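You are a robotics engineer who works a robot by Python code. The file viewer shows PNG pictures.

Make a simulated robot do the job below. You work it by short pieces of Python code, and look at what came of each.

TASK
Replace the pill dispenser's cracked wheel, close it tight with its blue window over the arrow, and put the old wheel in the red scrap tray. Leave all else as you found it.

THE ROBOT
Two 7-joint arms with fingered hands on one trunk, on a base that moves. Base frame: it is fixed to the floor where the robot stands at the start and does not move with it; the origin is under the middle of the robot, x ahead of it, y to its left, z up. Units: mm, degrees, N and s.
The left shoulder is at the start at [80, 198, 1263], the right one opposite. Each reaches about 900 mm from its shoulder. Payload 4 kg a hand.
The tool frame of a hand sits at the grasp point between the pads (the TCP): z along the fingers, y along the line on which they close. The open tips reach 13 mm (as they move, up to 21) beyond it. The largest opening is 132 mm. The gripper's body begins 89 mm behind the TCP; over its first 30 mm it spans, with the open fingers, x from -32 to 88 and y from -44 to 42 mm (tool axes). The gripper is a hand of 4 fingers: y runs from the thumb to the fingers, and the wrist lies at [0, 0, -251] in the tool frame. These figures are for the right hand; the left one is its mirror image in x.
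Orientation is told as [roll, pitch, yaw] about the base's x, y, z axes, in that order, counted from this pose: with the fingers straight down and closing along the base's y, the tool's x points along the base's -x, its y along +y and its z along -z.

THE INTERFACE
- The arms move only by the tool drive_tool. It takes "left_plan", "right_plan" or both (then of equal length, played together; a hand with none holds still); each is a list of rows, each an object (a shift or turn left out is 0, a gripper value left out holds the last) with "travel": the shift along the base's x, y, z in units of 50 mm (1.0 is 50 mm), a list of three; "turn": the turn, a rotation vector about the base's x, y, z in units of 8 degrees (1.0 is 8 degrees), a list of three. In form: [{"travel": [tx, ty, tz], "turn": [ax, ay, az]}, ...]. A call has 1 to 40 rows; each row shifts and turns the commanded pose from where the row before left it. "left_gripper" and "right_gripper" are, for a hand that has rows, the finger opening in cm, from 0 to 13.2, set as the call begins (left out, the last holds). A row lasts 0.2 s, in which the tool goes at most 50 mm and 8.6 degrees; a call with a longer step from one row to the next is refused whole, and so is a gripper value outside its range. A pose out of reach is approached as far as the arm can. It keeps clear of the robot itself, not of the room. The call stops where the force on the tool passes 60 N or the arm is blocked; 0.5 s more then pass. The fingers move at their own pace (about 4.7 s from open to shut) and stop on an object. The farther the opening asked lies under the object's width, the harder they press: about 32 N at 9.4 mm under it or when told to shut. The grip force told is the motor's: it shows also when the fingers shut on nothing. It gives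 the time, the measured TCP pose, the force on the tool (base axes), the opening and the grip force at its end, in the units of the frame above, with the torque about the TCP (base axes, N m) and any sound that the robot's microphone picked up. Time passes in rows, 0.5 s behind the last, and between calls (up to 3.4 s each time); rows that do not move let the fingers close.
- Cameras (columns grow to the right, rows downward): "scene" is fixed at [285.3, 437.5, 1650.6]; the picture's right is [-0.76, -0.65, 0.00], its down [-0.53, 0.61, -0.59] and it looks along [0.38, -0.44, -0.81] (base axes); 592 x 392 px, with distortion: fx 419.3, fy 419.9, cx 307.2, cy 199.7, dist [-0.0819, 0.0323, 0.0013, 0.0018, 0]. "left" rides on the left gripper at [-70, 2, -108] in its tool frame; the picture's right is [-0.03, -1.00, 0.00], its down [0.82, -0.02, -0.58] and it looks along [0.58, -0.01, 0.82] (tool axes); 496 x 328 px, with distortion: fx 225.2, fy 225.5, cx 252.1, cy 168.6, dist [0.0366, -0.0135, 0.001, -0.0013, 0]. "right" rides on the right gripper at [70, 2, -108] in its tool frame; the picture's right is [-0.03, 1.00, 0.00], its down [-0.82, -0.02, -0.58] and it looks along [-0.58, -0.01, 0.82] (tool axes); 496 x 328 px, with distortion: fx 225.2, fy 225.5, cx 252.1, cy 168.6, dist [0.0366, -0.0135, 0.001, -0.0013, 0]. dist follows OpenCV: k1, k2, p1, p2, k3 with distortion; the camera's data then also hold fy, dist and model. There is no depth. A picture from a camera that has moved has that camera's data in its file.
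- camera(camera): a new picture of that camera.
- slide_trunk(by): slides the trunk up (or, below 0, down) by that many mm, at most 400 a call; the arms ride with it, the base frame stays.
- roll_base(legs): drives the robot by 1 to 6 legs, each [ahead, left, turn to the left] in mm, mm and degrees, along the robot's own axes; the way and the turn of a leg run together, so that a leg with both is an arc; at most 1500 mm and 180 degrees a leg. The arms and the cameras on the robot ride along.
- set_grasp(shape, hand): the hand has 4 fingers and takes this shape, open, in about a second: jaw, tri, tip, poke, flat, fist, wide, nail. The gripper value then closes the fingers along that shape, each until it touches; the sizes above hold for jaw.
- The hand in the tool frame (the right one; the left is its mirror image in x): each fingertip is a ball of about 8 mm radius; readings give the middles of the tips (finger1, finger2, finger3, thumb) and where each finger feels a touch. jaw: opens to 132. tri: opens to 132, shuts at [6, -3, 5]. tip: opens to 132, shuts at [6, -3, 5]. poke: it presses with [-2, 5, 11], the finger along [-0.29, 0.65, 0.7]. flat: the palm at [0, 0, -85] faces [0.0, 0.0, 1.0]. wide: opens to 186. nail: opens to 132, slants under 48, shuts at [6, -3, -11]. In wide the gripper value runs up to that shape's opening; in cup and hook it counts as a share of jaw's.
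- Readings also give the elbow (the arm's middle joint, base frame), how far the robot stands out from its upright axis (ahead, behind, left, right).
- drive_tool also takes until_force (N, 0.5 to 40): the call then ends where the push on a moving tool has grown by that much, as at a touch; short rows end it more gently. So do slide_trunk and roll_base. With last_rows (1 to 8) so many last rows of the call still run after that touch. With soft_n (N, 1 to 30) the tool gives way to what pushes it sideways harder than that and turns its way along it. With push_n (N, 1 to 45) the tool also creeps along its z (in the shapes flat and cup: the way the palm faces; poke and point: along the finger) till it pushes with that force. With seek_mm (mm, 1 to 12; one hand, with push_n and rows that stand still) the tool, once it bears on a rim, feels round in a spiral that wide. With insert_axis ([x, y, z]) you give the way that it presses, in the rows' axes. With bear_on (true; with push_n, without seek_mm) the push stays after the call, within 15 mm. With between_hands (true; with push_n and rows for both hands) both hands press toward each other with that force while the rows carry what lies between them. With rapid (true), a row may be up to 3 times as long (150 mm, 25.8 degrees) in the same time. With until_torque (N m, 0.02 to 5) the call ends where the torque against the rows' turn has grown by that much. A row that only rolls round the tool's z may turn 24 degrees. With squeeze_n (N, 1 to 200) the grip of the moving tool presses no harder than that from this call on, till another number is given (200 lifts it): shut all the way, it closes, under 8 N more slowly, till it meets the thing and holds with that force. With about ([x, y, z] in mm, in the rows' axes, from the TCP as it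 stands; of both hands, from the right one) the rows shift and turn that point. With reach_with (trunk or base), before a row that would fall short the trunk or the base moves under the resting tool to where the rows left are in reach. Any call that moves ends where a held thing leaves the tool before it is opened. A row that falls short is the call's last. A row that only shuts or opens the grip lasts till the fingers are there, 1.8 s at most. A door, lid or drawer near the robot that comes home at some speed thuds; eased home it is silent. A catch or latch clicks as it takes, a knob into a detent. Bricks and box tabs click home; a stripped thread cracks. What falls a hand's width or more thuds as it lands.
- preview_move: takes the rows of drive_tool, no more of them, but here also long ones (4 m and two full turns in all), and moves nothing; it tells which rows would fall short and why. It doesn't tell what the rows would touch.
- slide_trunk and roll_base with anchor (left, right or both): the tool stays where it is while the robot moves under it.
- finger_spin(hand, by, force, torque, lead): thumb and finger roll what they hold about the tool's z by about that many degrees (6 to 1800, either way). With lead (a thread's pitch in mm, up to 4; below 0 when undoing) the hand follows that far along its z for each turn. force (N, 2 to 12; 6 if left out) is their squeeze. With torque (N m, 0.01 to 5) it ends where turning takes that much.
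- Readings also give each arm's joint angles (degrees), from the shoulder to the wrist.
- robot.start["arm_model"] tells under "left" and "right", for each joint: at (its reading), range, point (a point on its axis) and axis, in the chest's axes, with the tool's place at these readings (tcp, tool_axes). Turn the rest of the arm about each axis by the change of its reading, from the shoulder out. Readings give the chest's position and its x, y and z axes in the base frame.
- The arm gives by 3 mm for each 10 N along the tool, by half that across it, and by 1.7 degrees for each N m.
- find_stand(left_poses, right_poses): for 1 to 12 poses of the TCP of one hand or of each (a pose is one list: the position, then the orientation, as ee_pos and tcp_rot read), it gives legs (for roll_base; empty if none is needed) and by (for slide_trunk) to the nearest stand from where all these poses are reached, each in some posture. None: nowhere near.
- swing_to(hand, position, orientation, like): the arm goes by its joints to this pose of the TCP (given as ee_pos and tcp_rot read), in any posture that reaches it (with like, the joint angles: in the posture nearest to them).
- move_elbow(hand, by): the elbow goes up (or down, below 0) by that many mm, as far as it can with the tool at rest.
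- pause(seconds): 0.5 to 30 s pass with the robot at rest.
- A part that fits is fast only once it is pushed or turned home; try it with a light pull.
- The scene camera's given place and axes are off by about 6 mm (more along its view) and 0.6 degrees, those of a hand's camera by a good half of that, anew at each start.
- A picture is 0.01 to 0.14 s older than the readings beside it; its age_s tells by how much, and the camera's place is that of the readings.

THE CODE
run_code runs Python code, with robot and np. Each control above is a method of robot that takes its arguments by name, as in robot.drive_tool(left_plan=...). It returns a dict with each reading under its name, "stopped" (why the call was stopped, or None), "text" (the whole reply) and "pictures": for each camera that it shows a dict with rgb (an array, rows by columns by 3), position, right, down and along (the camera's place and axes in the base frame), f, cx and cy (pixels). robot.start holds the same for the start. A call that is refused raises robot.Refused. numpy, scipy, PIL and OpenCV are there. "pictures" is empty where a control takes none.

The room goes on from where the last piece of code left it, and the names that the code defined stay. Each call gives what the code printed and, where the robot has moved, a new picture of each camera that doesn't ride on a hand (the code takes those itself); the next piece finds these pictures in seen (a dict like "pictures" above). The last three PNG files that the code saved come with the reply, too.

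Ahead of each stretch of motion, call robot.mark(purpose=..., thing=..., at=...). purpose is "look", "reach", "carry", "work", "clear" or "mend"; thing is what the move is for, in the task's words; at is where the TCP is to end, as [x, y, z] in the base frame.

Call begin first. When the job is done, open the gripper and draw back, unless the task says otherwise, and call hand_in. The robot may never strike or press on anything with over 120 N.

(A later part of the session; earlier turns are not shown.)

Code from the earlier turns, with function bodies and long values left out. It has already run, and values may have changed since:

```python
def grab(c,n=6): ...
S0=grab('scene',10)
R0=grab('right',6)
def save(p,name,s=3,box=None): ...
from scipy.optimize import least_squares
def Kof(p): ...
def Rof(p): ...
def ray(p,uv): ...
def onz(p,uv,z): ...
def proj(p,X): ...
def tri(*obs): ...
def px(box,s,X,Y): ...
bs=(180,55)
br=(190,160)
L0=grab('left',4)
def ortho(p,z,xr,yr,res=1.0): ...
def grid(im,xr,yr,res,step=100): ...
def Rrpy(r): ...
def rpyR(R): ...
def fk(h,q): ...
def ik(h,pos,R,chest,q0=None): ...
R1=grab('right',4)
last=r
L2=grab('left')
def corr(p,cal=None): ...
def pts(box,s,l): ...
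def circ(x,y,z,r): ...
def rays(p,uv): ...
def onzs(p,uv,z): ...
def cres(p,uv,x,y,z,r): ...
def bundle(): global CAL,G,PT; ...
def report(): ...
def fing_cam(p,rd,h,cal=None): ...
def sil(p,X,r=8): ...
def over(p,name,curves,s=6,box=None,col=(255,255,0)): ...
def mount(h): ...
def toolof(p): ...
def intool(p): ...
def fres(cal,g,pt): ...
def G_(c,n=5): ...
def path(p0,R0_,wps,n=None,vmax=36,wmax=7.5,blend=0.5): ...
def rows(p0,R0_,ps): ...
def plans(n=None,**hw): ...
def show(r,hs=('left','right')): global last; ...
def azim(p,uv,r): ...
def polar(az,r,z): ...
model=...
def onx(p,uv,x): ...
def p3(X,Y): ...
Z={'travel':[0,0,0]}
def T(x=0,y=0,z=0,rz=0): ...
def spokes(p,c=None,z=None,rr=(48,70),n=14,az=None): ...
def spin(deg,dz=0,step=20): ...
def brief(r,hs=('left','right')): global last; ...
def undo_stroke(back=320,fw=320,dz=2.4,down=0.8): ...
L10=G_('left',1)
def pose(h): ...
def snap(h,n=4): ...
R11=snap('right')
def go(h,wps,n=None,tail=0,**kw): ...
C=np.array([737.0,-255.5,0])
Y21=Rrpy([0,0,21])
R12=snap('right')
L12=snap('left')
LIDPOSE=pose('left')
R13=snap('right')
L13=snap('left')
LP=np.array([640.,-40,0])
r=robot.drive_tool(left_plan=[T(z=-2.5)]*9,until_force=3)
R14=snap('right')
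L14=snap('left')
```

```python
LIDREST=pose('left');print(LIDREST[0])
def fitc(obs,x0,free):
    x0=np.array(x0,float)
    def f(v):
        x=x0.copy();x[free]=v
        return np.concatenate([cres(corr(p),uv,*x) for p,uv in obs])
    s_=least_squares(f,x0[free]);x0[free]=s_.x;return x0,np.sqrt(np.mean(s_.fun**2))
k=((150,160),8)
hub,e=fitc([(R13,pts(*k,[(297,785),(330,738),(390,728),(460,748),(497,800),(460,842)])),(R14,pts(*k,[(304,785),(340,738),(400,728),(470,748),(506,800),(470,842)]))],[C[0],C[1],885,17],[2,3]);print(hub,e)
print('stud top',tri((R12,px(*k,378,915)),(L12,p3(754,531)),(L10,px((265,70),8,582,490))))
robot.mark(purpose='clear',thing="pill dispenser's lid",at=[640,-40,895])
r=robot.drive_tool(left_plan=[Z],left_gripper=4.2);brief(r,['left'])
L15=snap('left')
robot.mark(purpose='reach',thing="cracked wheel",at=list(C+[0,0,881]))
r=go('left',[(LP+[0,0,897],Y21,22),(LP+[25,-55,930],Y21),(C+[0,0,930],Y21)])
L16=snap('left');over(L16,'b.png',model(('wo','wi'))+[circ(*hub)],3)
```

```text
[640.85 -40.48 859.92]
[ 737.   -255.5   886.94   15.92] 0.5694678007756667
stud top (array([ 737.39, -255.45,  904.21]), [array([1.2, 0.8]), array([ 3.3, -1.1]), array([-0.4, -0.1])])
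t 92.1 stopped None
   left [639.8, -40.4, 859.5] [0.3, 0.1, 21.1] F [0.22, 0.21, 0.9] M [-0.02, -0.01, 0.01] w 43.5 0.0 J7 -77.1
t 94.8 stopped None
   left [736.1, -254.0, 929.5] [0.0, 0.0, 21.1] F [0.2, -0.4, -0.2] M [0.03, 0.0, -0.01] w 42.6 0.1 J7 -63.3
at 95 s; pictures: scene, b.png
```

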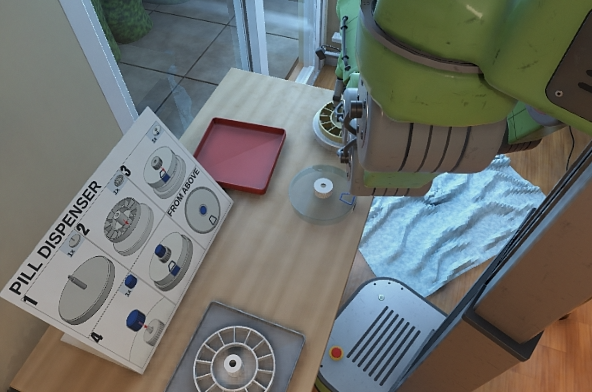

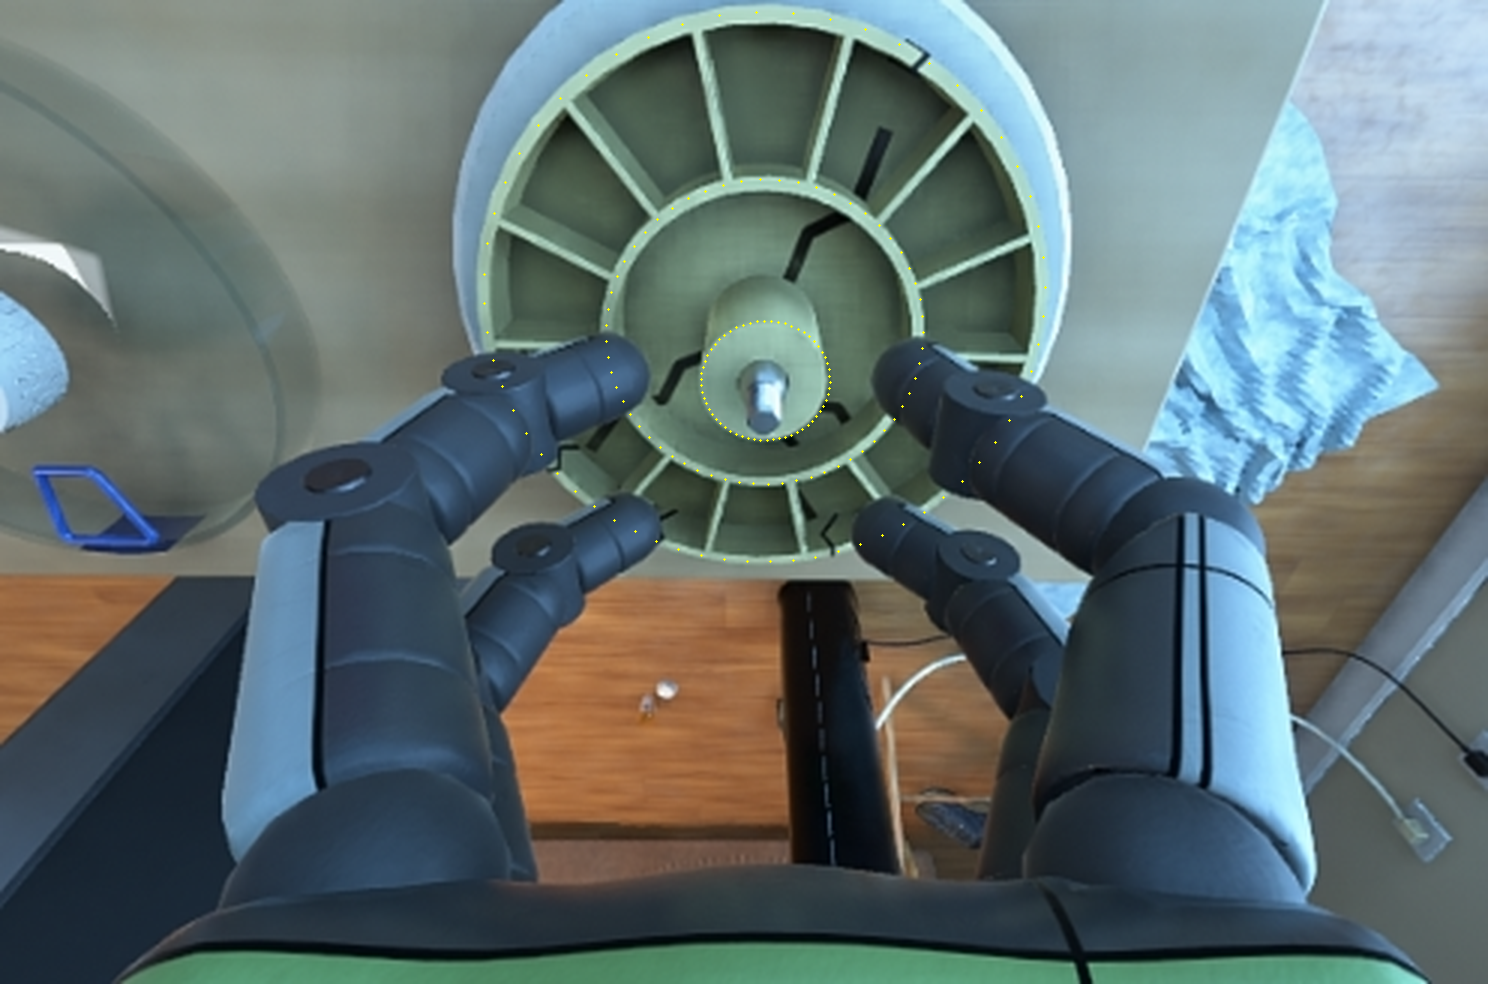

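```python
r=go('left',[(C+[0,0,881],Y21,16)],left_gripper=3.0)
r=robot.drive_tool(left_plan=[Z],left_gripper=0,squeeze_n=16);brief(r,['left']);print(r['left_fingertips'],r.get('left_touch'))
L17=snap('left');OLDPOSE=pose('left');print(OLDPOSE[0])
over(L17,'a.png',[circ(*hub)],2.5)
if r.get('left_touch') and np.linalg.norm(r['left_mean force'])<4:
    robot.mark(purpose='carry',thing="cracked wheel",at=[890,5,860])
    r=robot.drive_tool(left_plan=[T(z=2)]+[T(z=4.8)]*16,until_force=7);brief(r,['left'])
    R18=snap('right');L18=snap('left')
    over(R18,'c.png',[],6,(150,160,320,300));over(L18,'b.png',[],2.5)
S1=G_('scene')
for n,uv in [('NL',px(bs,6,505,808)),('NR',px(bs,6,632,448)),('FR',px(bs,6,203,377))]: print(n,onz(corr(S0),uv,843))
print(tri((corr(R0),px(br,4,1183,552)),(corr(L2),p3(553,68)),(corr(S0),px(bs,6,505,808))))
```

```text
t 96.3 stopped None
   left [738.1, -256.2, 882.3] [0.0, 0.0, 21.1] F [0.2, -0.5, -0.2] M [-0.02, 0.01, 0.0] w 29.0 0.0 J7 -56.5
t 98.0 stopped None
   left [738.0, -256.6, 881.3] [0.0, 0.0, 21.1] F [-0.31, 0.77, 0.19] M [0.0, 0.06, -0.03] w 4.3 12.9 J7 -56.5
[[-17.8, 9.6, 4.1], [18.9, 13.6, 4.6], [17.6, -9.6, 4.3], [-18.8, -3.8, 2.8]] [[-14.1, 6.9, 3.8], [15.8, 9.5, 4.6], [14.9, -6.8, 4.8], [-15.3, -1.2, 3.0]]
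[ 737.71 -256.81  881.76]
t 101.9 stopped None
   left [739.7, -256.8, 961.2] [-0.1, -0.1, 21.1] F [-0.3, 0.6, -0.7] M [0.0, 0.03, -0.03] w 4.2 15.7 J7 -67.1
NL [749.28  47.32 843.  ]
NR [ 846.76 -132.72  843.  ]
FR [1026.46  -37.55  843.  ]
(array([751.23,  45.82, 844.09]), [array([-0.9, -1.4]), array([-1.2,  0.9]), array([-0.2, -1.1])])
at 102 s; pictures: scene, a.png, c.png, b.png
```

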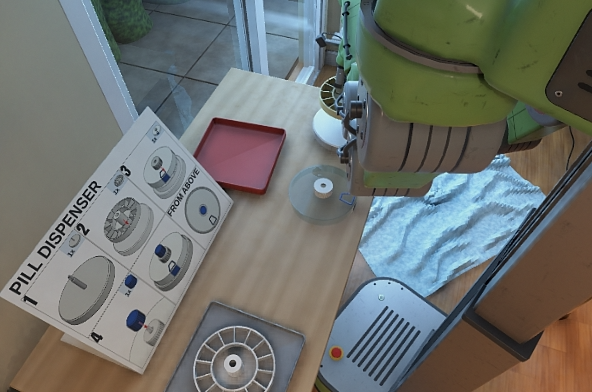

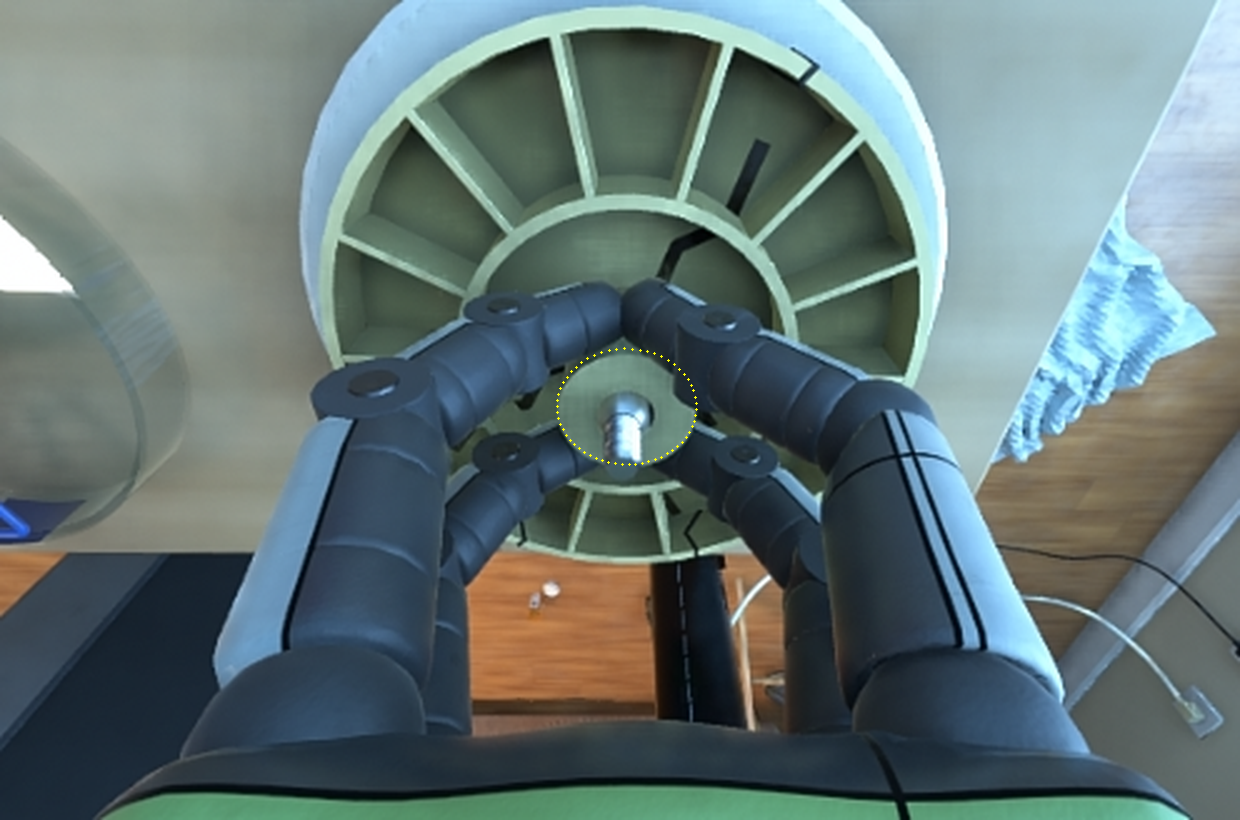

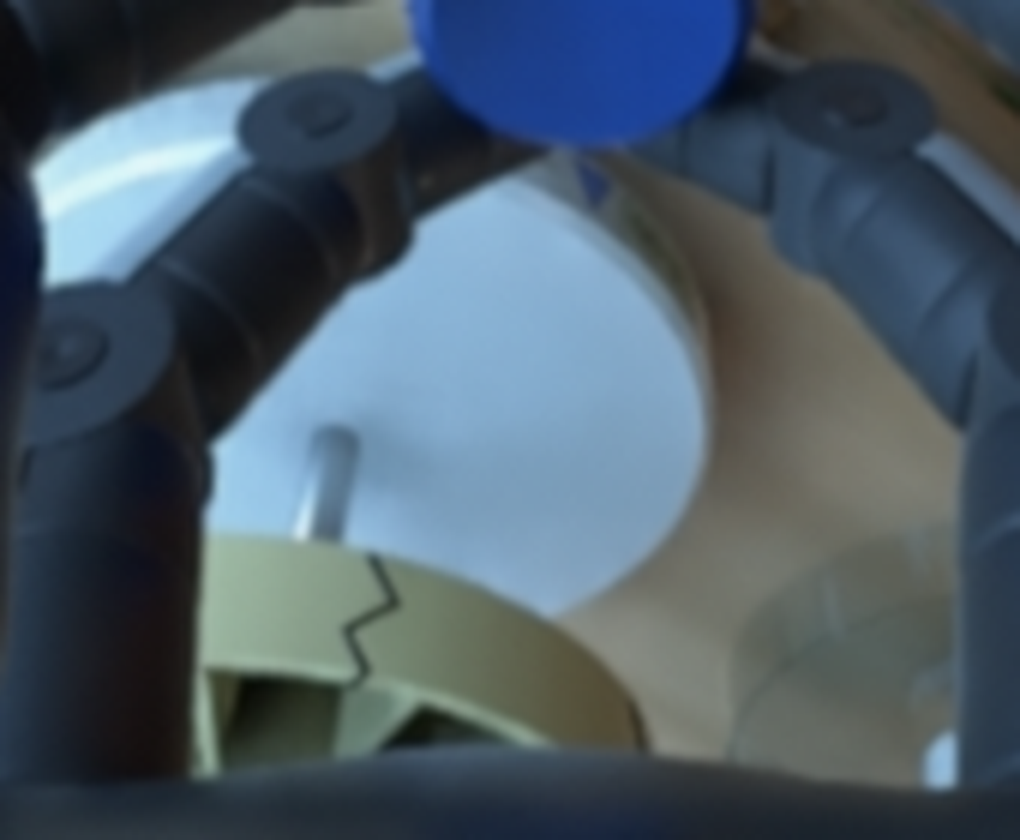

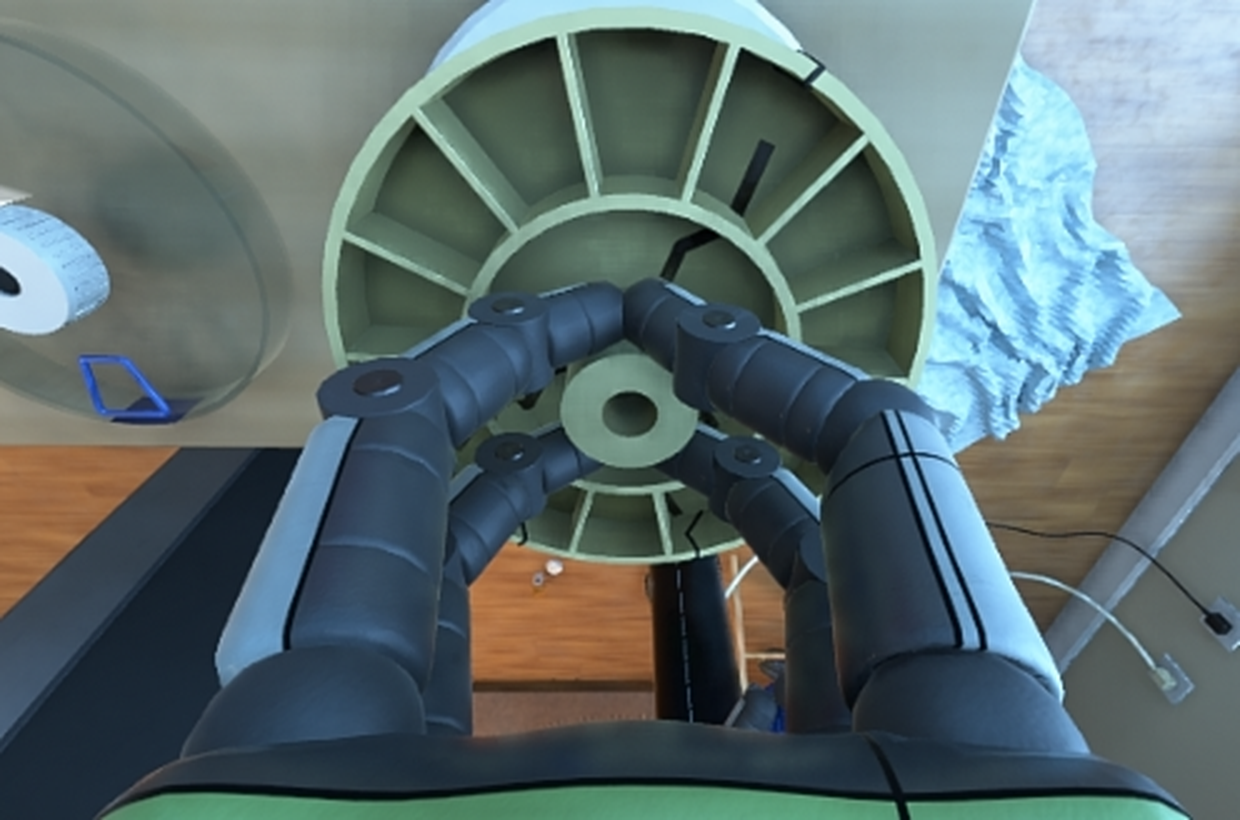

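```python
BR,e=tri((corr(S0),p3(702,606)),(corr(R1),(901/2-.5,480/2-.5)));print(BR,e)
BL=onz(corr(S0),p3(429,1121),BR[2]);print(BL)
v=(BL-BR)/np.linalg.norm(BL-BR);q=corr(S0)
for uv,B in [(p3(444,319),BR),(p3(0,888),BL)]:
    d=ray(q,uv);print(q['position']+d*((B-q['position'])@v)/(d@v))
TP=np.array([888.,0,0]);print((TP-BR)@v)
ch=np.array(last['chest position'])
for z in (930,856):
    q_,e=ik('left',TP+[0,0,z],Y21,ch,last['left_joint angles']);print(q_.round(0),e,(fk('left',q_)[2]+ch)[3:6])
```

```text
[790.95 111.15 822.26] [array([-0.1, -0.2]), array([ 0.1, -0.2])]
[632.64 499.74 822.26]
[ 929.55  167.61 1082.74]
[ 779.91  559.74 1068.81]
-139.55008449252296
[-17.  21.  34.  46. 136. 125. -96.] 0.00013445182221399722 [[ 594.87   90.2  1162.57]
 [ 692.77   60.03 1144.48]
 [ 887.95    0.1  1181.3 ]]
[-17.  29.  10.  52. 144. 111. -88.] 0.00018173263234313506 [[ 595.61   89.99 1135.92]
 [ 689.69   60.99 1102.3 ]
 [ 887.96    0.11 1107.3 ]]
at 102 s; pictures: none, as the robot has not moved
```

```python
r=go('left',[(TP+[-75,-130,958],Y21),(TP+[-2,-4,915],Y21),(TP+[0,0,868],Y21,24)])
if not r['stopped']:
    r=robot.drive_tool(left_plan=[T(z=-2.5)]*9,until_force=3);brief(r,['left'])
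L19=snap('left');over(L19,'b.png',[],2)
R19=snap('right');over(R19,'c.png',[],8,(150,160,320,300))
```

```text
t 104.8 stopped None
   left [887.5, 1.1, 868.4] [0.0, 0.1, 21.1] F [-0.4, -0.3, -0.8] M [-0.02, 0.0, -0.02] w 4.2 16.2 J7 -88.7
t 106.8 stopped stopped in row 7 (left hand): the force on the tool changed by as much as was asked; the commanded pose now lies on the row's line, as far along as the tool got
   stopped in row 7 (left hand): the force on the tool changed by as much as was asked; the commanded pose now lies on the row's line, as far along as the tool got
   left [889.3, 0.9, 857.1] [-0.1, 0.0, 21.1] F [-0.8, 1.3, -0.4] M [-0.01, 0.02, 0.02] w 4.0 15.8 J7 -87.0
at 107 s; pictures: scene, b.png, c.png
```

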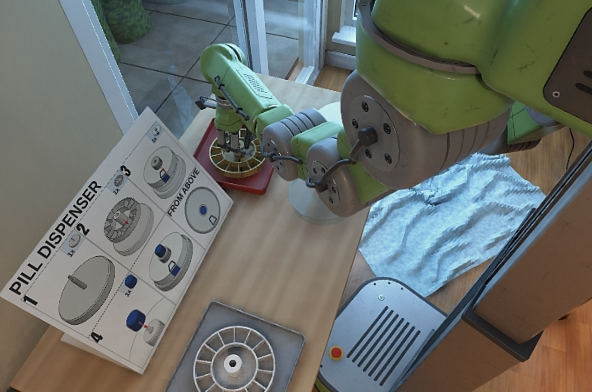

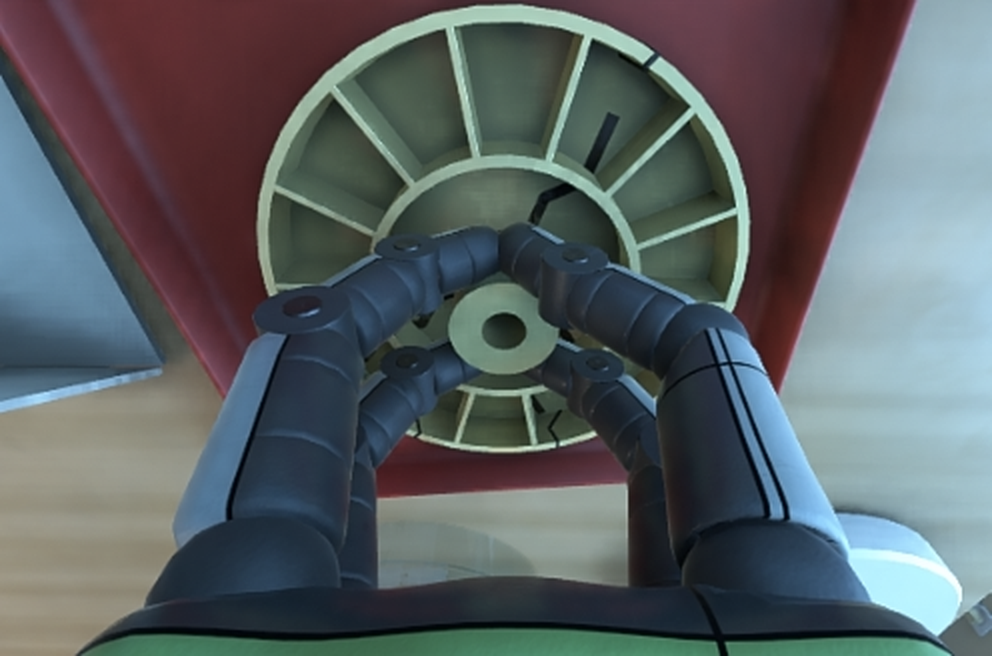

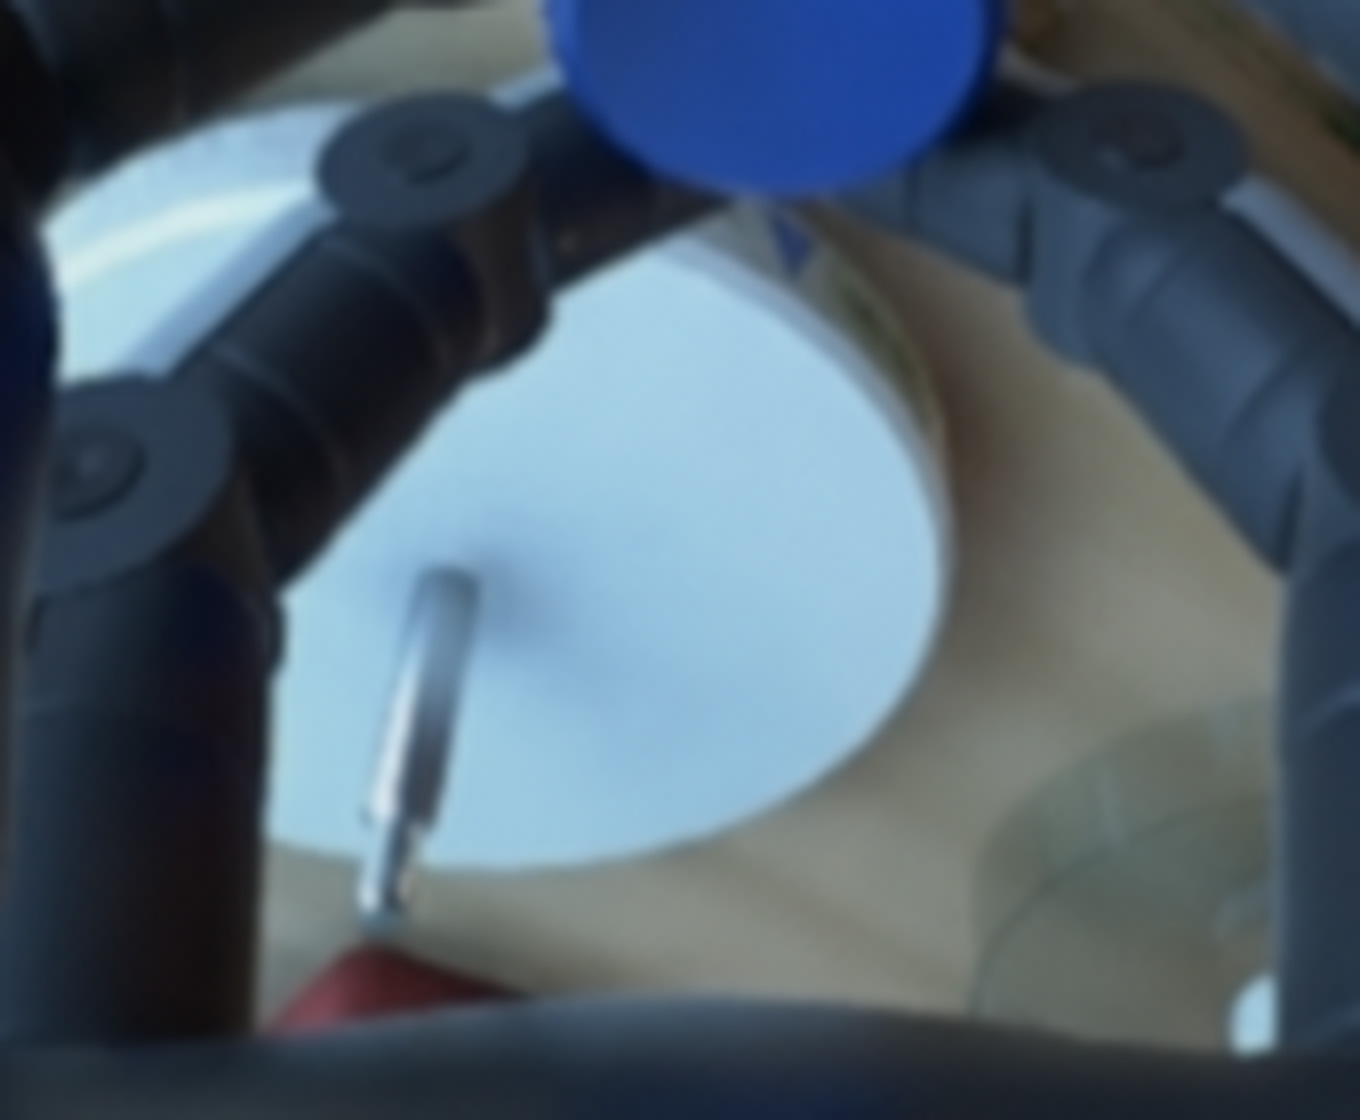

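```python
NW=onz(corr(S0),px((160,290),8,581,587),862);NW[2]=0
ph=spokes(S0,NW,841);yp=(ph+13.3-55)%(360/14)+55;print(NW,ph,yp)
YP=Rrpy([0,0,yp])
robot.mark(purpose='clear',thing="cracked wheel",at=[888,0,900])
r=robot.drive_tool(left_plan=[Z],left_gripper=3.4);brief(r,['left'])
robot.mark(purpose='reach',thing="new wheel",at=list(NW+[0,0,857]))
r=go('left',[(TP+[0,0,895],Y21,22),([745,15,920],Y21),([560,290,920],Rrpy([0,0,yp-8])),(NW+[0,0,905],YP)])
L20=snap('left');over(L20,'b.png',[circ(*NW[:2],862,16),circ(*NW[:2],841,74.2),circ(*NW[:2],841,42.9)],3)
```

```text
[507.79 375.56   0.  ] 7.572510494134028 72.30108192270546
t 108.0 stopped None
   left [887.4, 1.5, 857.6] [-0.1, 0.0, 21.1] F [-0.01, 0.04, 0.34] M [0.03, 0.02, -0.01] w 34.2 0.1 J7 -87.1
t 109.1 stopped stopped in row 2 (right hand): the arm was blocked (upper arm on the robot's body); the commanded pose is now the measured one
   the right upper arm leant on something, up to 42 N
   hardest press of base, trunk or arm so far: 39 N
   stops so far: 1
   stopped in row 2 (right hand): the arm was blocked (upper arm on the robot's body); the commanded pose is now the measured one
   left [889.1, 1.1, 857.6] [-0.1, 0.0, 21.1] F [0.0, 0.0, 0.5] M [0.01, 0.04, 0.0] w 34.1 0.0 J7 -87.6
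at 109 s; hardest press of base, trunk or arm so far: 39 N; pictures: scene, b.png
```

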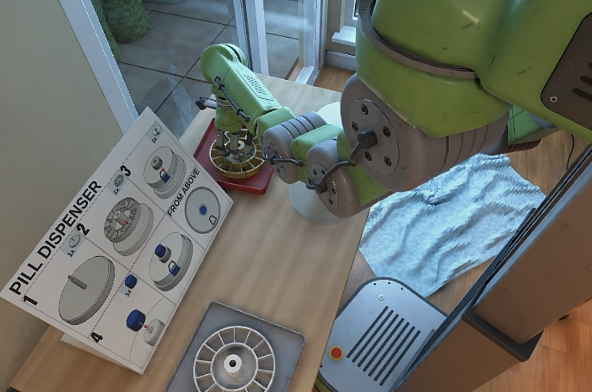

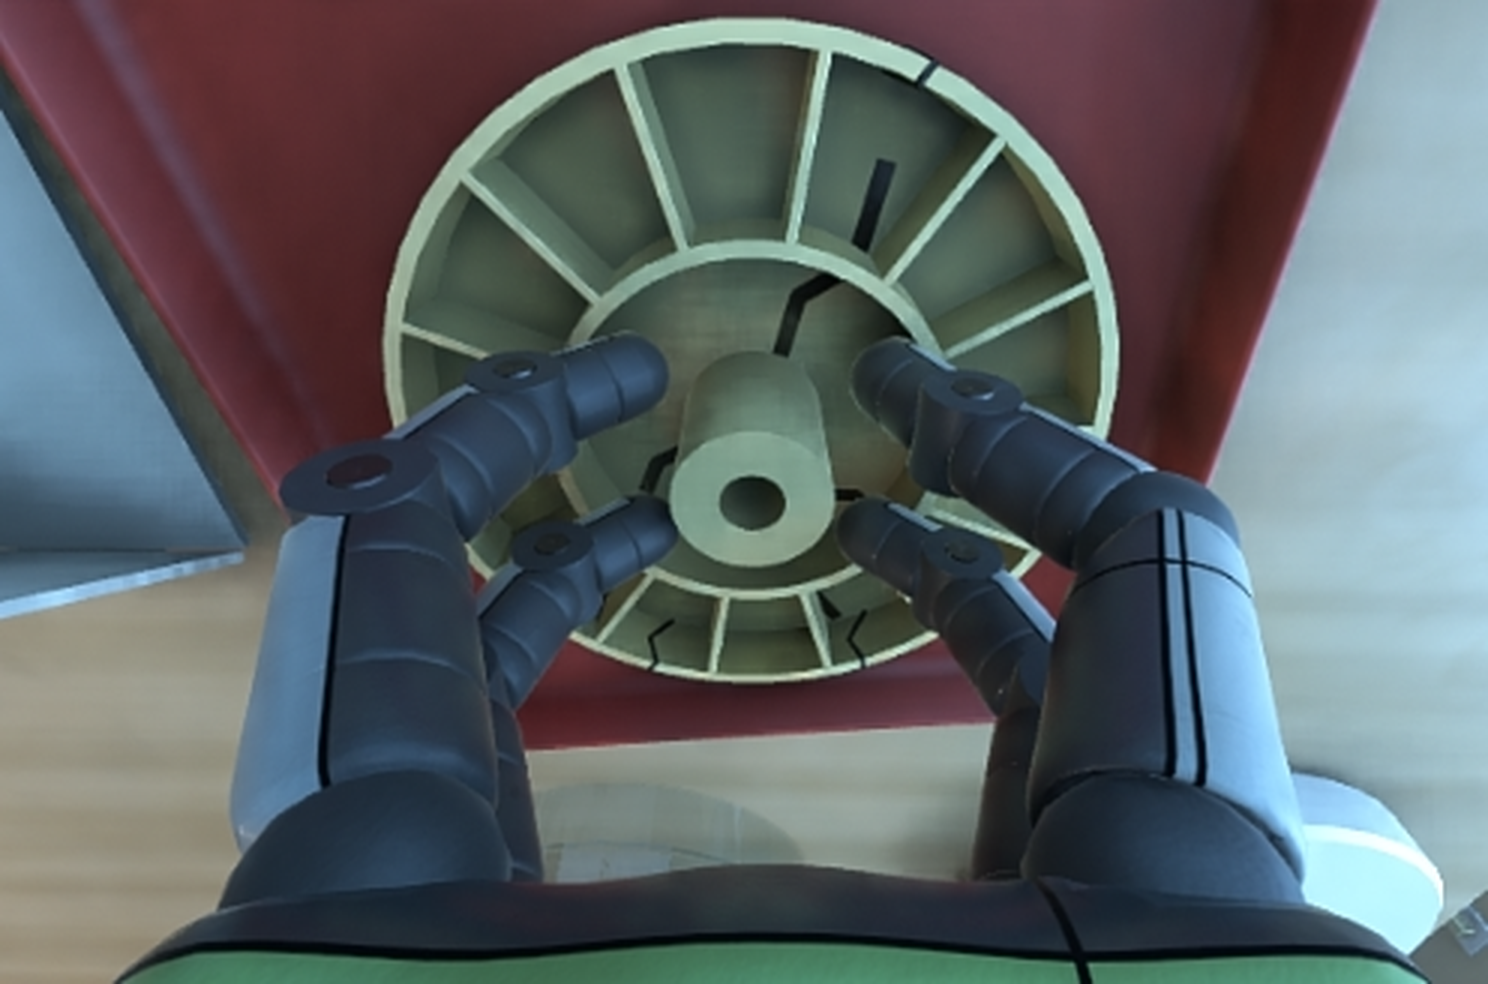

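```python
print(last['text'])
ch=np.array(last['chest position'])
print(fk('right',last['right_joint angles'])[2])
for h,p,yw in [('right',polar(225,200,945),65),('right',polar(240,230,935),80),('right',polar(245,250,935),85),('right',polar(235,270,930),72),('left',NW+[0,0,905],yp),('left',NW+[0,0,857],yp),('left',[560,290,920],yp),('left',[620,200,920],50),('left',LP+[0,0,930],21)]:
    q_,e=ik(h,np.array(p),Rrpy([0,0,yw]),ch,last[h+'_joint angles']);print(h,p,q_.round(0),round(e,1),fk(h,q_)[2][2:4].round(0).tolist())
```

```text
clock: 109.1
left_ee_pos: [889.1, 1.1, 857.6]
left_tcp_rot: [-0.1, 0.0, 21.1]
left_force: [0.0, 0.0, 0.5]
left_wrist_torque: [0.01, 0.04, 0.0]
left_width: 34.1
left_gripper_force: 0.0
left_shape: jaw
left_fingertips: [[-17.6, 26.8, 5.0], [17.7, 24.4, 4.6], [18.6, -24.6, 4.8], [-17.8, -24.7, 4.9]]
left_joint angles: [-17.2, 25.2, 19.5, 46.4, 144.1, 110.7, -87.6]
left_elbow: [593.9, 92.9, 1140.6]
right_ee_pos: [596.1, -395.1, 945.5]
right_tcp_rot: [0.4, 0.1, 64.9]
right_force: [0.6, -0.6, 0.1]
right_wrist_torque: [0.02, 0.01, -0.01]
right_width: 8.8
right_gripper_force: 18.0
right_shape: jaw
right_fingertips: [[18.5, 9.4, 3.9], [-17.5, 7.2, 2.8], [-17.9, -7.8, 3.5], [19.6, -7.9, 3.3]]
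right_touch: [[13.9, 8.1, 6.5], [-14.0, 6.2, 4.0], [-13.8, -5.5, 6.1], [15.4, -6.4, 3.3]]
right_joint angles: [37.0, -42.9, 58.4, 97.8, 118.0, 150.1, -73.8]
right_elbow: [362.0, -222.0, 1107.6]
left joints allow a turn about the tool's z of: [90.0, -260.0]
the right upper arm leant on something, up to 42 N
trunk travel left (down, up): [-794.0, 46.0]
robot x, y, heading: [309.0, -39.1, 0.1]
stands out: [672.0, 275.0, 282.0, 444.0]
chest position: [309.6, -43.4, 1385.6]
chest axes: [[1.0, 0.0013, -0.0019], [-0.0013, 1.0, 0.0007], [0.0019, -0.0007, 1.0]]
hardest press of base, trunk or arm so far: 39 N
stops so far: 1
stopped in row 2 (right hand): the arm was blocked (upper arm on the robot's body); the commanded pose is now the measured one
[[  78.2  -196.6   100.4 ]
 [  78.29 -196.69    0.4 ]
 [ -12.88 -127.96 -122.79]
 [  50.92 -175.91 -274.94]
 [ 133.88 -238.45 -269.22]
 [ 285.97 -353.04 -186.86]
 [ 285.77 -353.03 -256.86]]
right [ 595.58 -396.92  945.  ] [ 37. -44.  60.  96. 120. 147. -72.] 0.0 [[-15.0, -126.0, -121.0], [50.0, -175.0, -272.0]]
right [ 622.   -454.69  935.  ] [ 43. -35.  64.  80. 125. 141. -87.] 0.0 [[8.0, -132.0, -138.0], [92.0, -209.0, -267.0]]
right [ 631.35 -482.08  935.  ] [ 45. -30.  65.  73. 127. 139. -93.] 0.0 [[19.0, -137.0, -145.0], [108.0, -226.0, -261.0]]
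right [ 582.13 -476.67  930.  ] [ 51. -36.  62.  84. 125. 141. -87.] 0.0 [[16.0, -120.0, -136.0], [82.0, -201.0, -272.0]]
left [507.79 375.56 905.  ] [  62.  -41.   49.  100.  128.  138. -132.] 0.0 [[26.0, 102.0, -127.0], [55.0, 154.0, -288.0]]
left [507.79 375.56 857.  ] [  62.  -31.   29.  105.  133.  130. -126.] 0.0 [[38.0, 123.0, -144.0], [53.0, 151.0, -313.0]]
left [560, 290, 920] [  38.  -44.   44.  110.  123.  144. -113.] 0.0 [[-13.0, 126.0, -121.0], [16.0, 149.0, -288.0]]
left [620, 200, 920] [  11.  -43.   48.  105.  123.  143. -107.] 0.0 [[-33.0, 177.0, -124.0], [18.0, 186.0, -288.0]]
left [640. -40. 930.] [-38. -34.  63.  80. 126. 140. -85.] 0.0 [[4.0, 256.0, -139.0], [93.0, 187.0, -269.0]]
at 109 s; hardest press of base, trunk or arm so far: 39 N; pictures: none, as the robot has not moved
```

```python
RP=np.array([636.,-452,955]);YR=Rrpy([0,0,75])
robot.mark(purpose='mend',thing="right arm, clear of the trunk",at=list(RP))
r=go('right',[(RP,YR,24)])
ch=np.array(last['chest position']);print(last['right_joint angles'],fk('right',last['right_joint angles'])[2][2])
wp=[(TP+[0,0,895],Y21,22),([765,15,910],Y21),([690,190,905],Rrpy([0,0,40])),([615,335,900],Rrpy([0,0,62])),(NW+[0,0,895],YP)]
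q_=last['left_joint angles']
for p,R in path(*pose('left'),wp):
    q_,e=ik('left',p,R,ch,q_);print(p.round(0),q_.round(0),round(e,1),fk('left',q_)[2][2].round(0))
print(robot.preview_move(**plans(left=wp))['text'])
```

```text
t 110.7 stopped None
   the right upper arm leant on something, up to 9 N
   hardest press of base, trunk or arm so far: 39 N
   stops so far: 1
   right [634.6, -452.8, 954.1] [-0.1, -0.2, 74.9] F [0.4, 0.7, -0.9] M [0.0, 0.01, -0.03] w 8.8 17.7 J7 -86.4
[41.2, -30.9, 60.9, 83.0, 119.7, 148.4, -86.4] [  13.56 -139.97 -143.84]
[887.   0. 862.] [-17.  29.  11.  53. 143. 112. -88.] 0.0 [ 156.  174. -147.]
[887.   0. 878.] [-17.  28.  13.  54. 141. 116. -90.] 0.0 [ 153.  175. -149.]
[876.   2. 893.] [-18.  22.  20.  56. 138. 121. -93.] 0.0 [ 139.  179. -155.]
[848.   5. 900.] [-18.   9.  38.  52. 138. 123. -93.] 0.0 [ 105.  190. -166.]
[814.   9. 904.] [-19.  -3.  51.  51. 137. 124. -93.] 0.0 [  71.  201. -168.]
[781.  16. 908.] [-20. -12.  57.  56. 135. 126. -94.] 0.0 [  46.  210. -164.]
[758.  35. 909.] [-18. -19.  59.  62. 134. 129. -95.] 0.0 [  28.  215. -159.]
[744.  65. 909.] [-14. -23.  59.  68. 133. 130. -97.] 0.0 [  14.  215. -154.]
[730.  97. 908.] [-10. -27.  58.  74. 132. 132. -99.] 0.0 [   4.  211. -150.]
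[716. 128. 907.] [  -5.  -30.   56.   79.  131.  133. -101.] 0.0 [  -4.  205. -146.]
[703. 160. 906.] [   1.  -32.   54.   83.  130.  134. -104.] 0.0 [ -10.  197. -143.]
[689. 191. 905.] [   7.  -33.   52.   87.  130.  135. -107.] 0.0 [ -12.  187. -141.]
[673. 222. 904.] [  13.  -34.   51.   90.  129.  135. -109.] 0.0 [ -13.  177. -139.]
[657. 253. 903.] [  20.  -34.   49.   92.  129.  136. -111.] 0.0 [ -11.  166. -138.]
[642. 284. 902.] [  27.  -35.   49.   93.  129.  136. -114.] 0.0 [  -7.  155. -138.]
[625. 314. 901.] [  34.  -35.   49.   92.  129.  135. -116.] 0.0 [  -1.  145. -138.]
[603. 337. 899.] [  40.  -35.   48.   93.  130.  135. -118.] 0.0 [   5.  136. -138.]
[572. 351. 898.] [  47.  -36.   45.   97.  129.  135. -122.] 0.0 [  11.  126. -136.]
[540. 363. 897.] [  54.  -37.   43.  100.  129.  136. -126.] 0.0 [  20.  117. -135.]
[516. 372. 895.] [  60.  -37.   42.  102.  129.  135. -129.] 0.0 [  27.  111. -134.]
[508. 376. 895.] [  62.  -37.   42.  102.  129.  135. -130.] 0.0 [  30.  108. -133.]
every row is in reach
left fingertips at the last pose, as now bent (base frame): [[489.0, 401.0, 890.0], [479.0, 366.0, 890.0], [526.0, 351.0, 890.0], [537.0, 385.0, 890.0]]
at 111 s; hardest press of base, trunk or arm so far: 39 N; pictures: scene
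```

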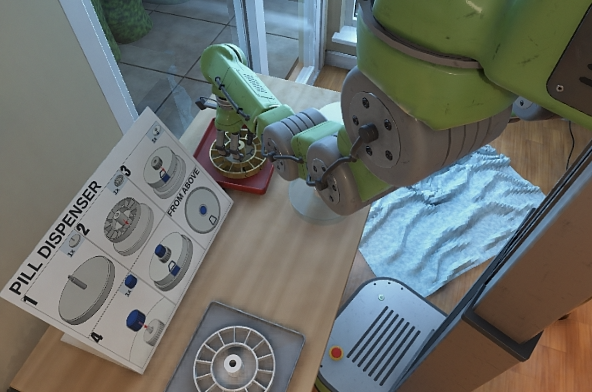

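```python
S2=G_('scene');q=corr(S2)
cs=[]
for xx,yy in [(-60,140),(-90,140)]:
    cs.append(np.array([[xx,yy,z] for z in np.linspace(-1150,100,90)])+ch)
cs.append(sil(q,ch+[30,108,-133],65))
cs.append(fk('left',last['left_joint angles'])[2]+ch)
cs.append(fk('right',last['right_joint angles'])[2]+ch)
over(S2,'a.png',cs,3.5,(280,0,592,392))
ql=corr(L2);c2=np.array([311.8,-44.2,0])
for uv in [p3(644,541),p3(572,875),p3(857,510),p3(928,870)]:
    d=ray(ql,uv);print([(xx,(ql['position']+d*(xx+c2[0]-ql['position'][0])/d[0]-c2).round(0)) for xx in (-60,-90)])
ql=corr(L0)
for uv in [(432/2,335/2),(383/2,580/2),(573/2,335/2),(618/2,580/2)]:
    d=ray(ql,uv);print([(xx,(ql['position']+d*(xx-ql['position'][0])/d[0]).round(0)) for xx in (-60,-90)])
ql=corr(R11)
for uv in [p3(1145,150),p3(1488,225),p3(1175,372),p3(1488,612)]:
    d=ray(ql,uv);print([(xx,(ql['position']+d*(xx+309-ql['position'][0])/d[0]-[309,-41,0]).round(0)) for xx in (-60,-90)])
R20=snap('right');over(R20,'b.png',[],2.5)
```

```text
[(-60, array([-60., 133., 520.])), (-90, array([-90., 140., 482.]))]
[(-60, array([-60., 131., 917.])), (-90, array([-90., 139., 902.]))]
[(-60, array([ -60., -138.,  446.])), (-90, array([ -90., -147.,  404.]))]
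[(-60, array([ -60., -135.,  911.])), (-90, array([ -90., -143.,  896.]))]
[(-60, array([-60., 136., 304.])), (-90, array([-90., 143., 261.]))]
[(-60, array([-60., 129., 782.])), (-90, array([-90., 136., 767.]))]
[(-60, array([ -60., -148.,  295.])), (-90, array([ -90., -157.,  252.]))]
[(-60, array([ -60., -137.,  780.])), (-90, array([ -90., -145.,  765.]))]
[(-60, array([ -60., -144.,  271.])), (-90, array([ -90., -118.,  196.]))]
[(-60, array([ -60., -163.,  669.])), (-90, array([ -90., -139.,  632.]))]
[(-60, array([-60., 129., 270.])), (-90, array([-90., 181., 195.]))]
[(-60, array([-60., 115., 704.])), (-90, array([-90., 166., 671.]))]
at 111 s; hardest press of base, trunk or arm so far: 39 N; pictures: a.png, b.png
```

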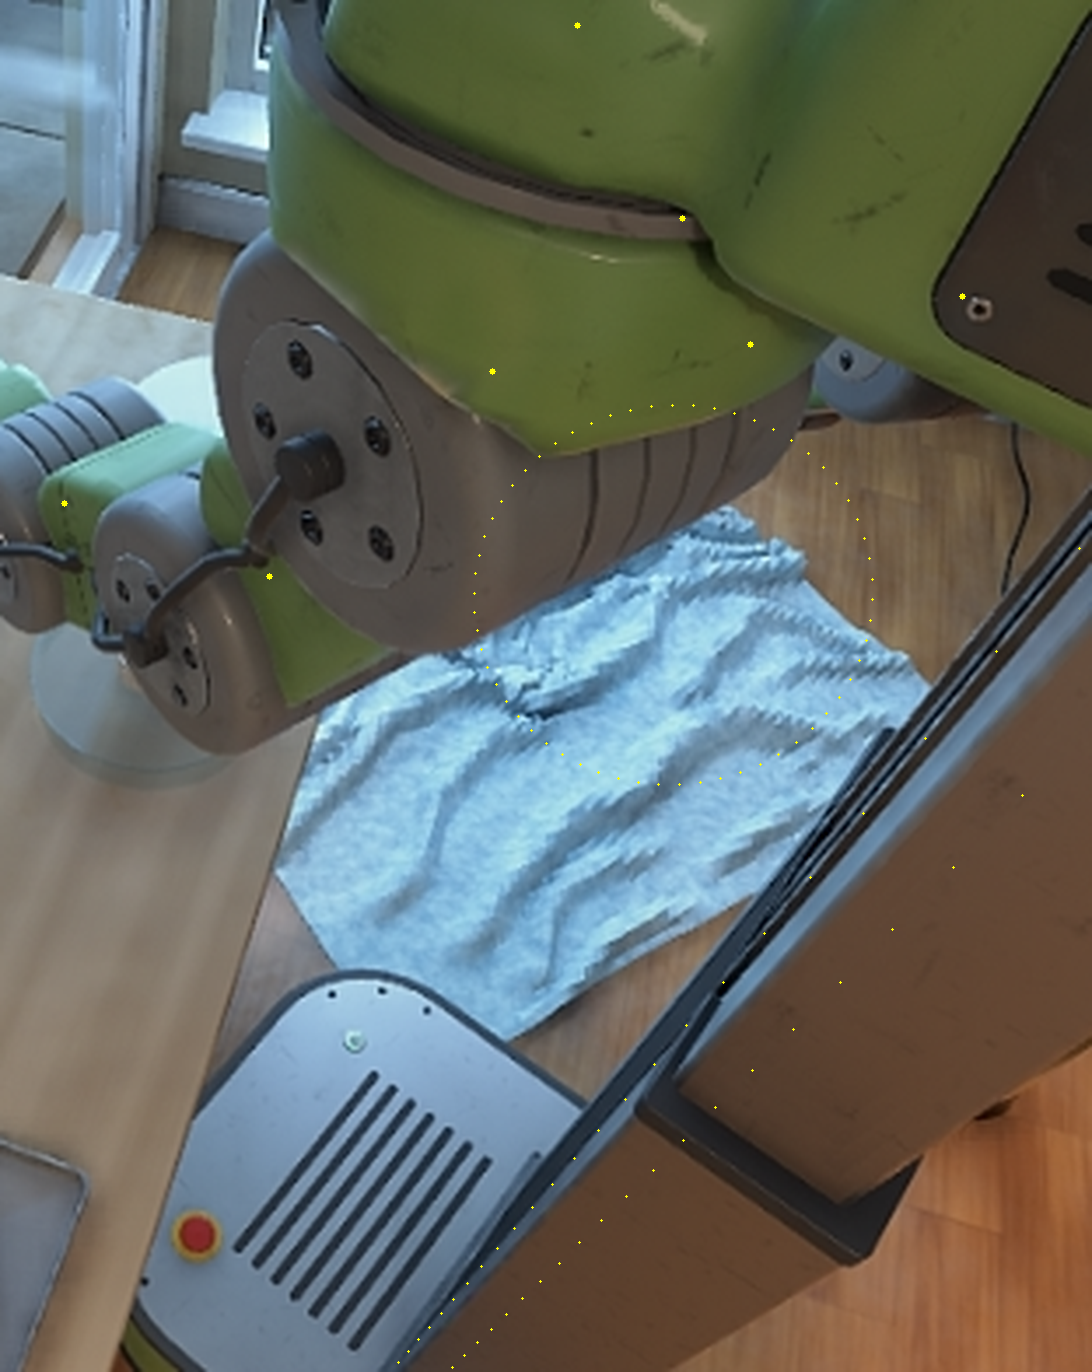

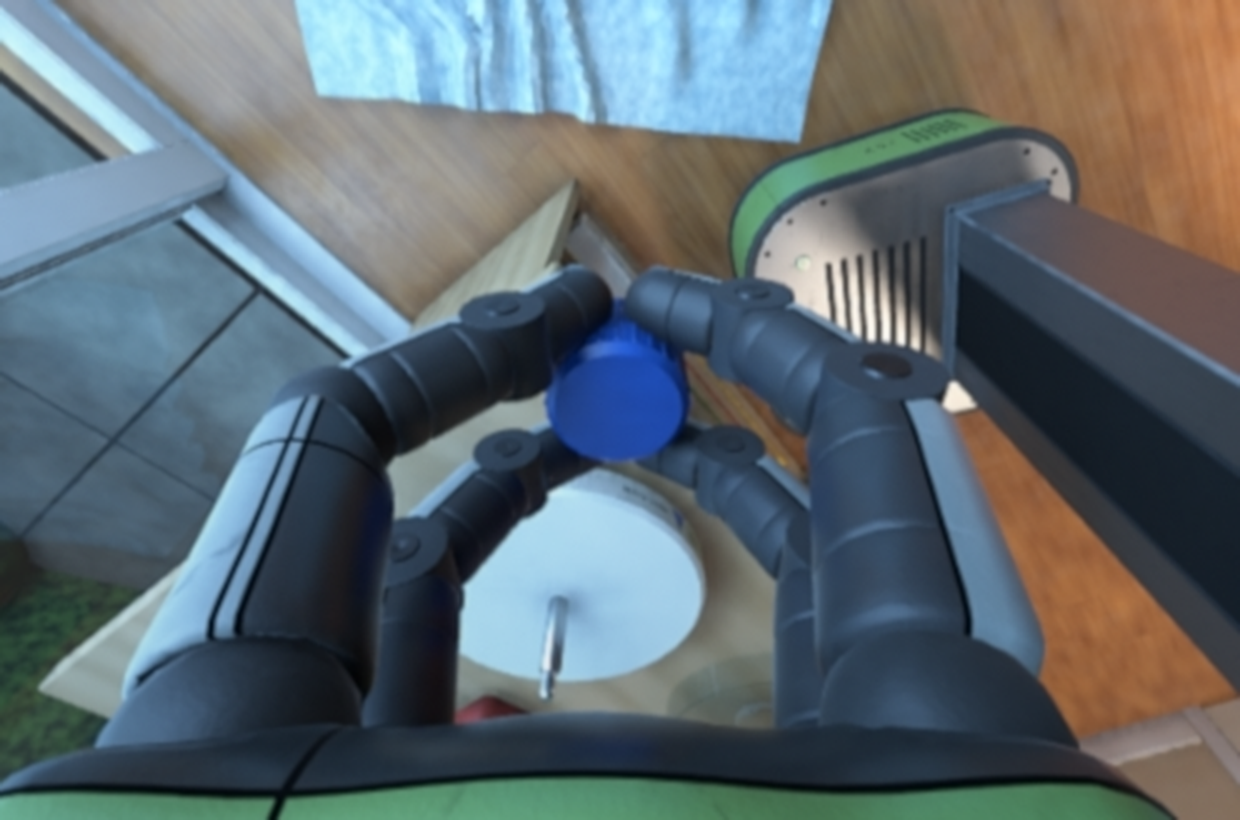

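```python
robot.mark(purpose='clear',thing="cracked wheel",at=[888,0,900])
r=robot.slide_trunk(by=42);brief(r)
ch=np.array(last['chest position']);print(ch)
def coldist(h,q_):
    j=fk(h,q_)[2][2:4];return np.hypot(j[:,0]+70,np.clip(np.abs(j[:,1])-135,0,None)).round(0)
nS=np.array([0.926,0.377,0])
wp=[([775,20,905],Y21),([640,240,900],Rrpy([0,0,50])),(NW+[0,0,895],YP)]
q_=last['left_joint angles']
for p,R in path(*pose('left'),wp):
    q_,e=ik('left',p,R,ch,q_);print(p.round(0),q_.round(0),round(e,1),coldist('left',q_),round((BR-p)@nS))
print(robot.preview_move(**plans(left=wp))['text'])
```

```text
t 111.8 stopped None
   right hand out of reach, approached as far as the arm can: row 1
   hardest press of base, trunk or arm so far: 39 N
   stops so far: 1
   left [887.7, 0.1, 892.6] [-0.1, 0.0, 21.1] F [-0.3, -0.3, -0.2] M [-0.02, -0.02, -0.03] w 34.1 0.0 J7 -86.7
   right [635.4, -453.4, 991.8] [-0.1, -0.2, 74.9] F [-0.1, 0.2, -0.6] M [0.02, 0.03, 0.01] w 8.8 17.5 J7 -86.3
[ 311.5  -45.  1427.7]
[878.   1. 894.] [-17.  26.  12.  55. 143. 113. -89.] 0.0 [222. 344.] -40
[853.   6. 896.] [-18.  19.  16.  62. 140. 119. -91.] 0.0 [205. 318.] -18
[818.  12. 900.] [-18.   6.  28.  64. 138. 122. -93.] 0.0 [176. 286.] 12
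[786.  22. 903.] [-18.  -5.  40.  64. 138. 122. -92.] 0.0 [150. 255.] 38
[762.  43. 904.] [-17. -13.  44.  68. 137. 124. -93.] 0.0 [135. 230.] 53
[743.  72. 904.] [-13. -18.  44.  75. 136. 126. -94.] 0.0 [124. 209.] 59
[725. 102. 903.] [ -9. -21.  41.  82. 134. 128. -95.] 0.0 [115. 190.] 65
[706. 132. 902.] [ -4. -23.  38.  88. 133. 129. -97.] 0.0 [107. 172.] 71
[688. 162. 902.] [  2. -25.  34.  94. 132. 131. -99.] 0.0 [100. 155.] 76
[670. 192. 901.] [   8.  -26.   31.   99.  132.  131. -102.] 0.0 [ 93. 140.] 82
[651. 222. 900.] [  15.  -27.   29.  102.  132.  132. -105.] 0.0 [ 87. 127.] 88
[630. 249. 900.] [  22.  -28.   27.  105.  132.  131. -108.] 0.0 [ 82. 115.] 97
[606. 275. 899.] [  29.  -29.   25.  108.  132.  131. -111.] 0.0 [ 80. 105.] 110
[581. 300. 898.] [  38.  -30.   25.  109.  133.  131. -115.] 0.0 [ 83. 101.] 123
[557. 325. 897.] [  46.  -30.   25.  109.  133.  130. -119.] 0.0 [ 89. 104.] 136
[532. 350. 896.] [  54.  -30.   26.  108.  133.  130. -123.] 0.0 [ 99. 113.] 149
[514. 369. 895.] [  60.  -30.   27.  106.  133.  129. -126.] 0.0 [107. 121.] 159
[508. 376. 895.] [  62.  -30.   28.  105.  133.  129. -126.] 0.0 [109. 125.] 163
every row is in reach
left fingertips at the last pose, as now bent (base frame): [[489.0, 401.0, 892.0], [479.0, 367.0, 892.0], [527.0, 352.0, 892.0], [537.0, 386.0, 892.0]]
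at 112 s; hardest press of base, trunk or arm so far: 39 N; pictures: scene
```

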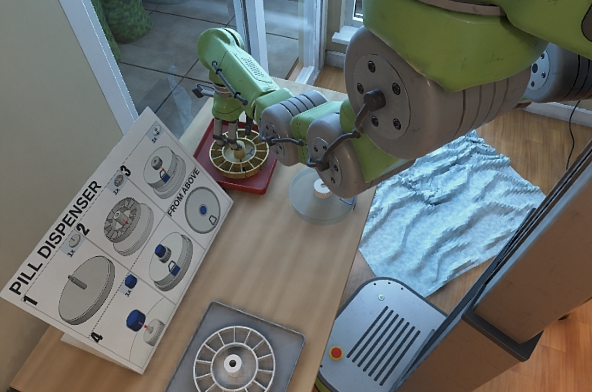

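```python
robot.mark(purpose='reach',thing="new wheel",at=list(NW+[0,0,857]))
wp=[([770,10,902],Y21),([640,240,898],Rrpy([0,0,50])),(NW+[0,0,893],YP)]
r=go('left',wp);print(last['left_joint angles'],coldist('left',last['left_joint angles']),coldist('right',last['right_joint angles']),last['chest position'])
L20=snap('left');over(L20,'b.png',[circ(*NW[:2],862,16),circ(*NW[:2],841,74.2),circ(*NW[:2],841,42.9)],3)
```

```text
t 116.3 stopped None
   hardest press of base, trunk or arm so far: 39 N
   stops so far: 1
   left [508.2, 376.5, 894.9] [-0.2, 0.1, 72.2] F [0.5, 0.2, 0.8] M [0.01, -0.02, 0.01] w 34.1 0.0 J7 -121.9
[61.7, -39.1, 44.4, 93.6, 137.8, 122.7, -121.9] [ 98. 124.] [ 83. 189.] [309.0, -42.2, 1429.7]
at 116 s; hardest press of base, trunk or arm so far: 39 N; pictures: scene, b.png
```

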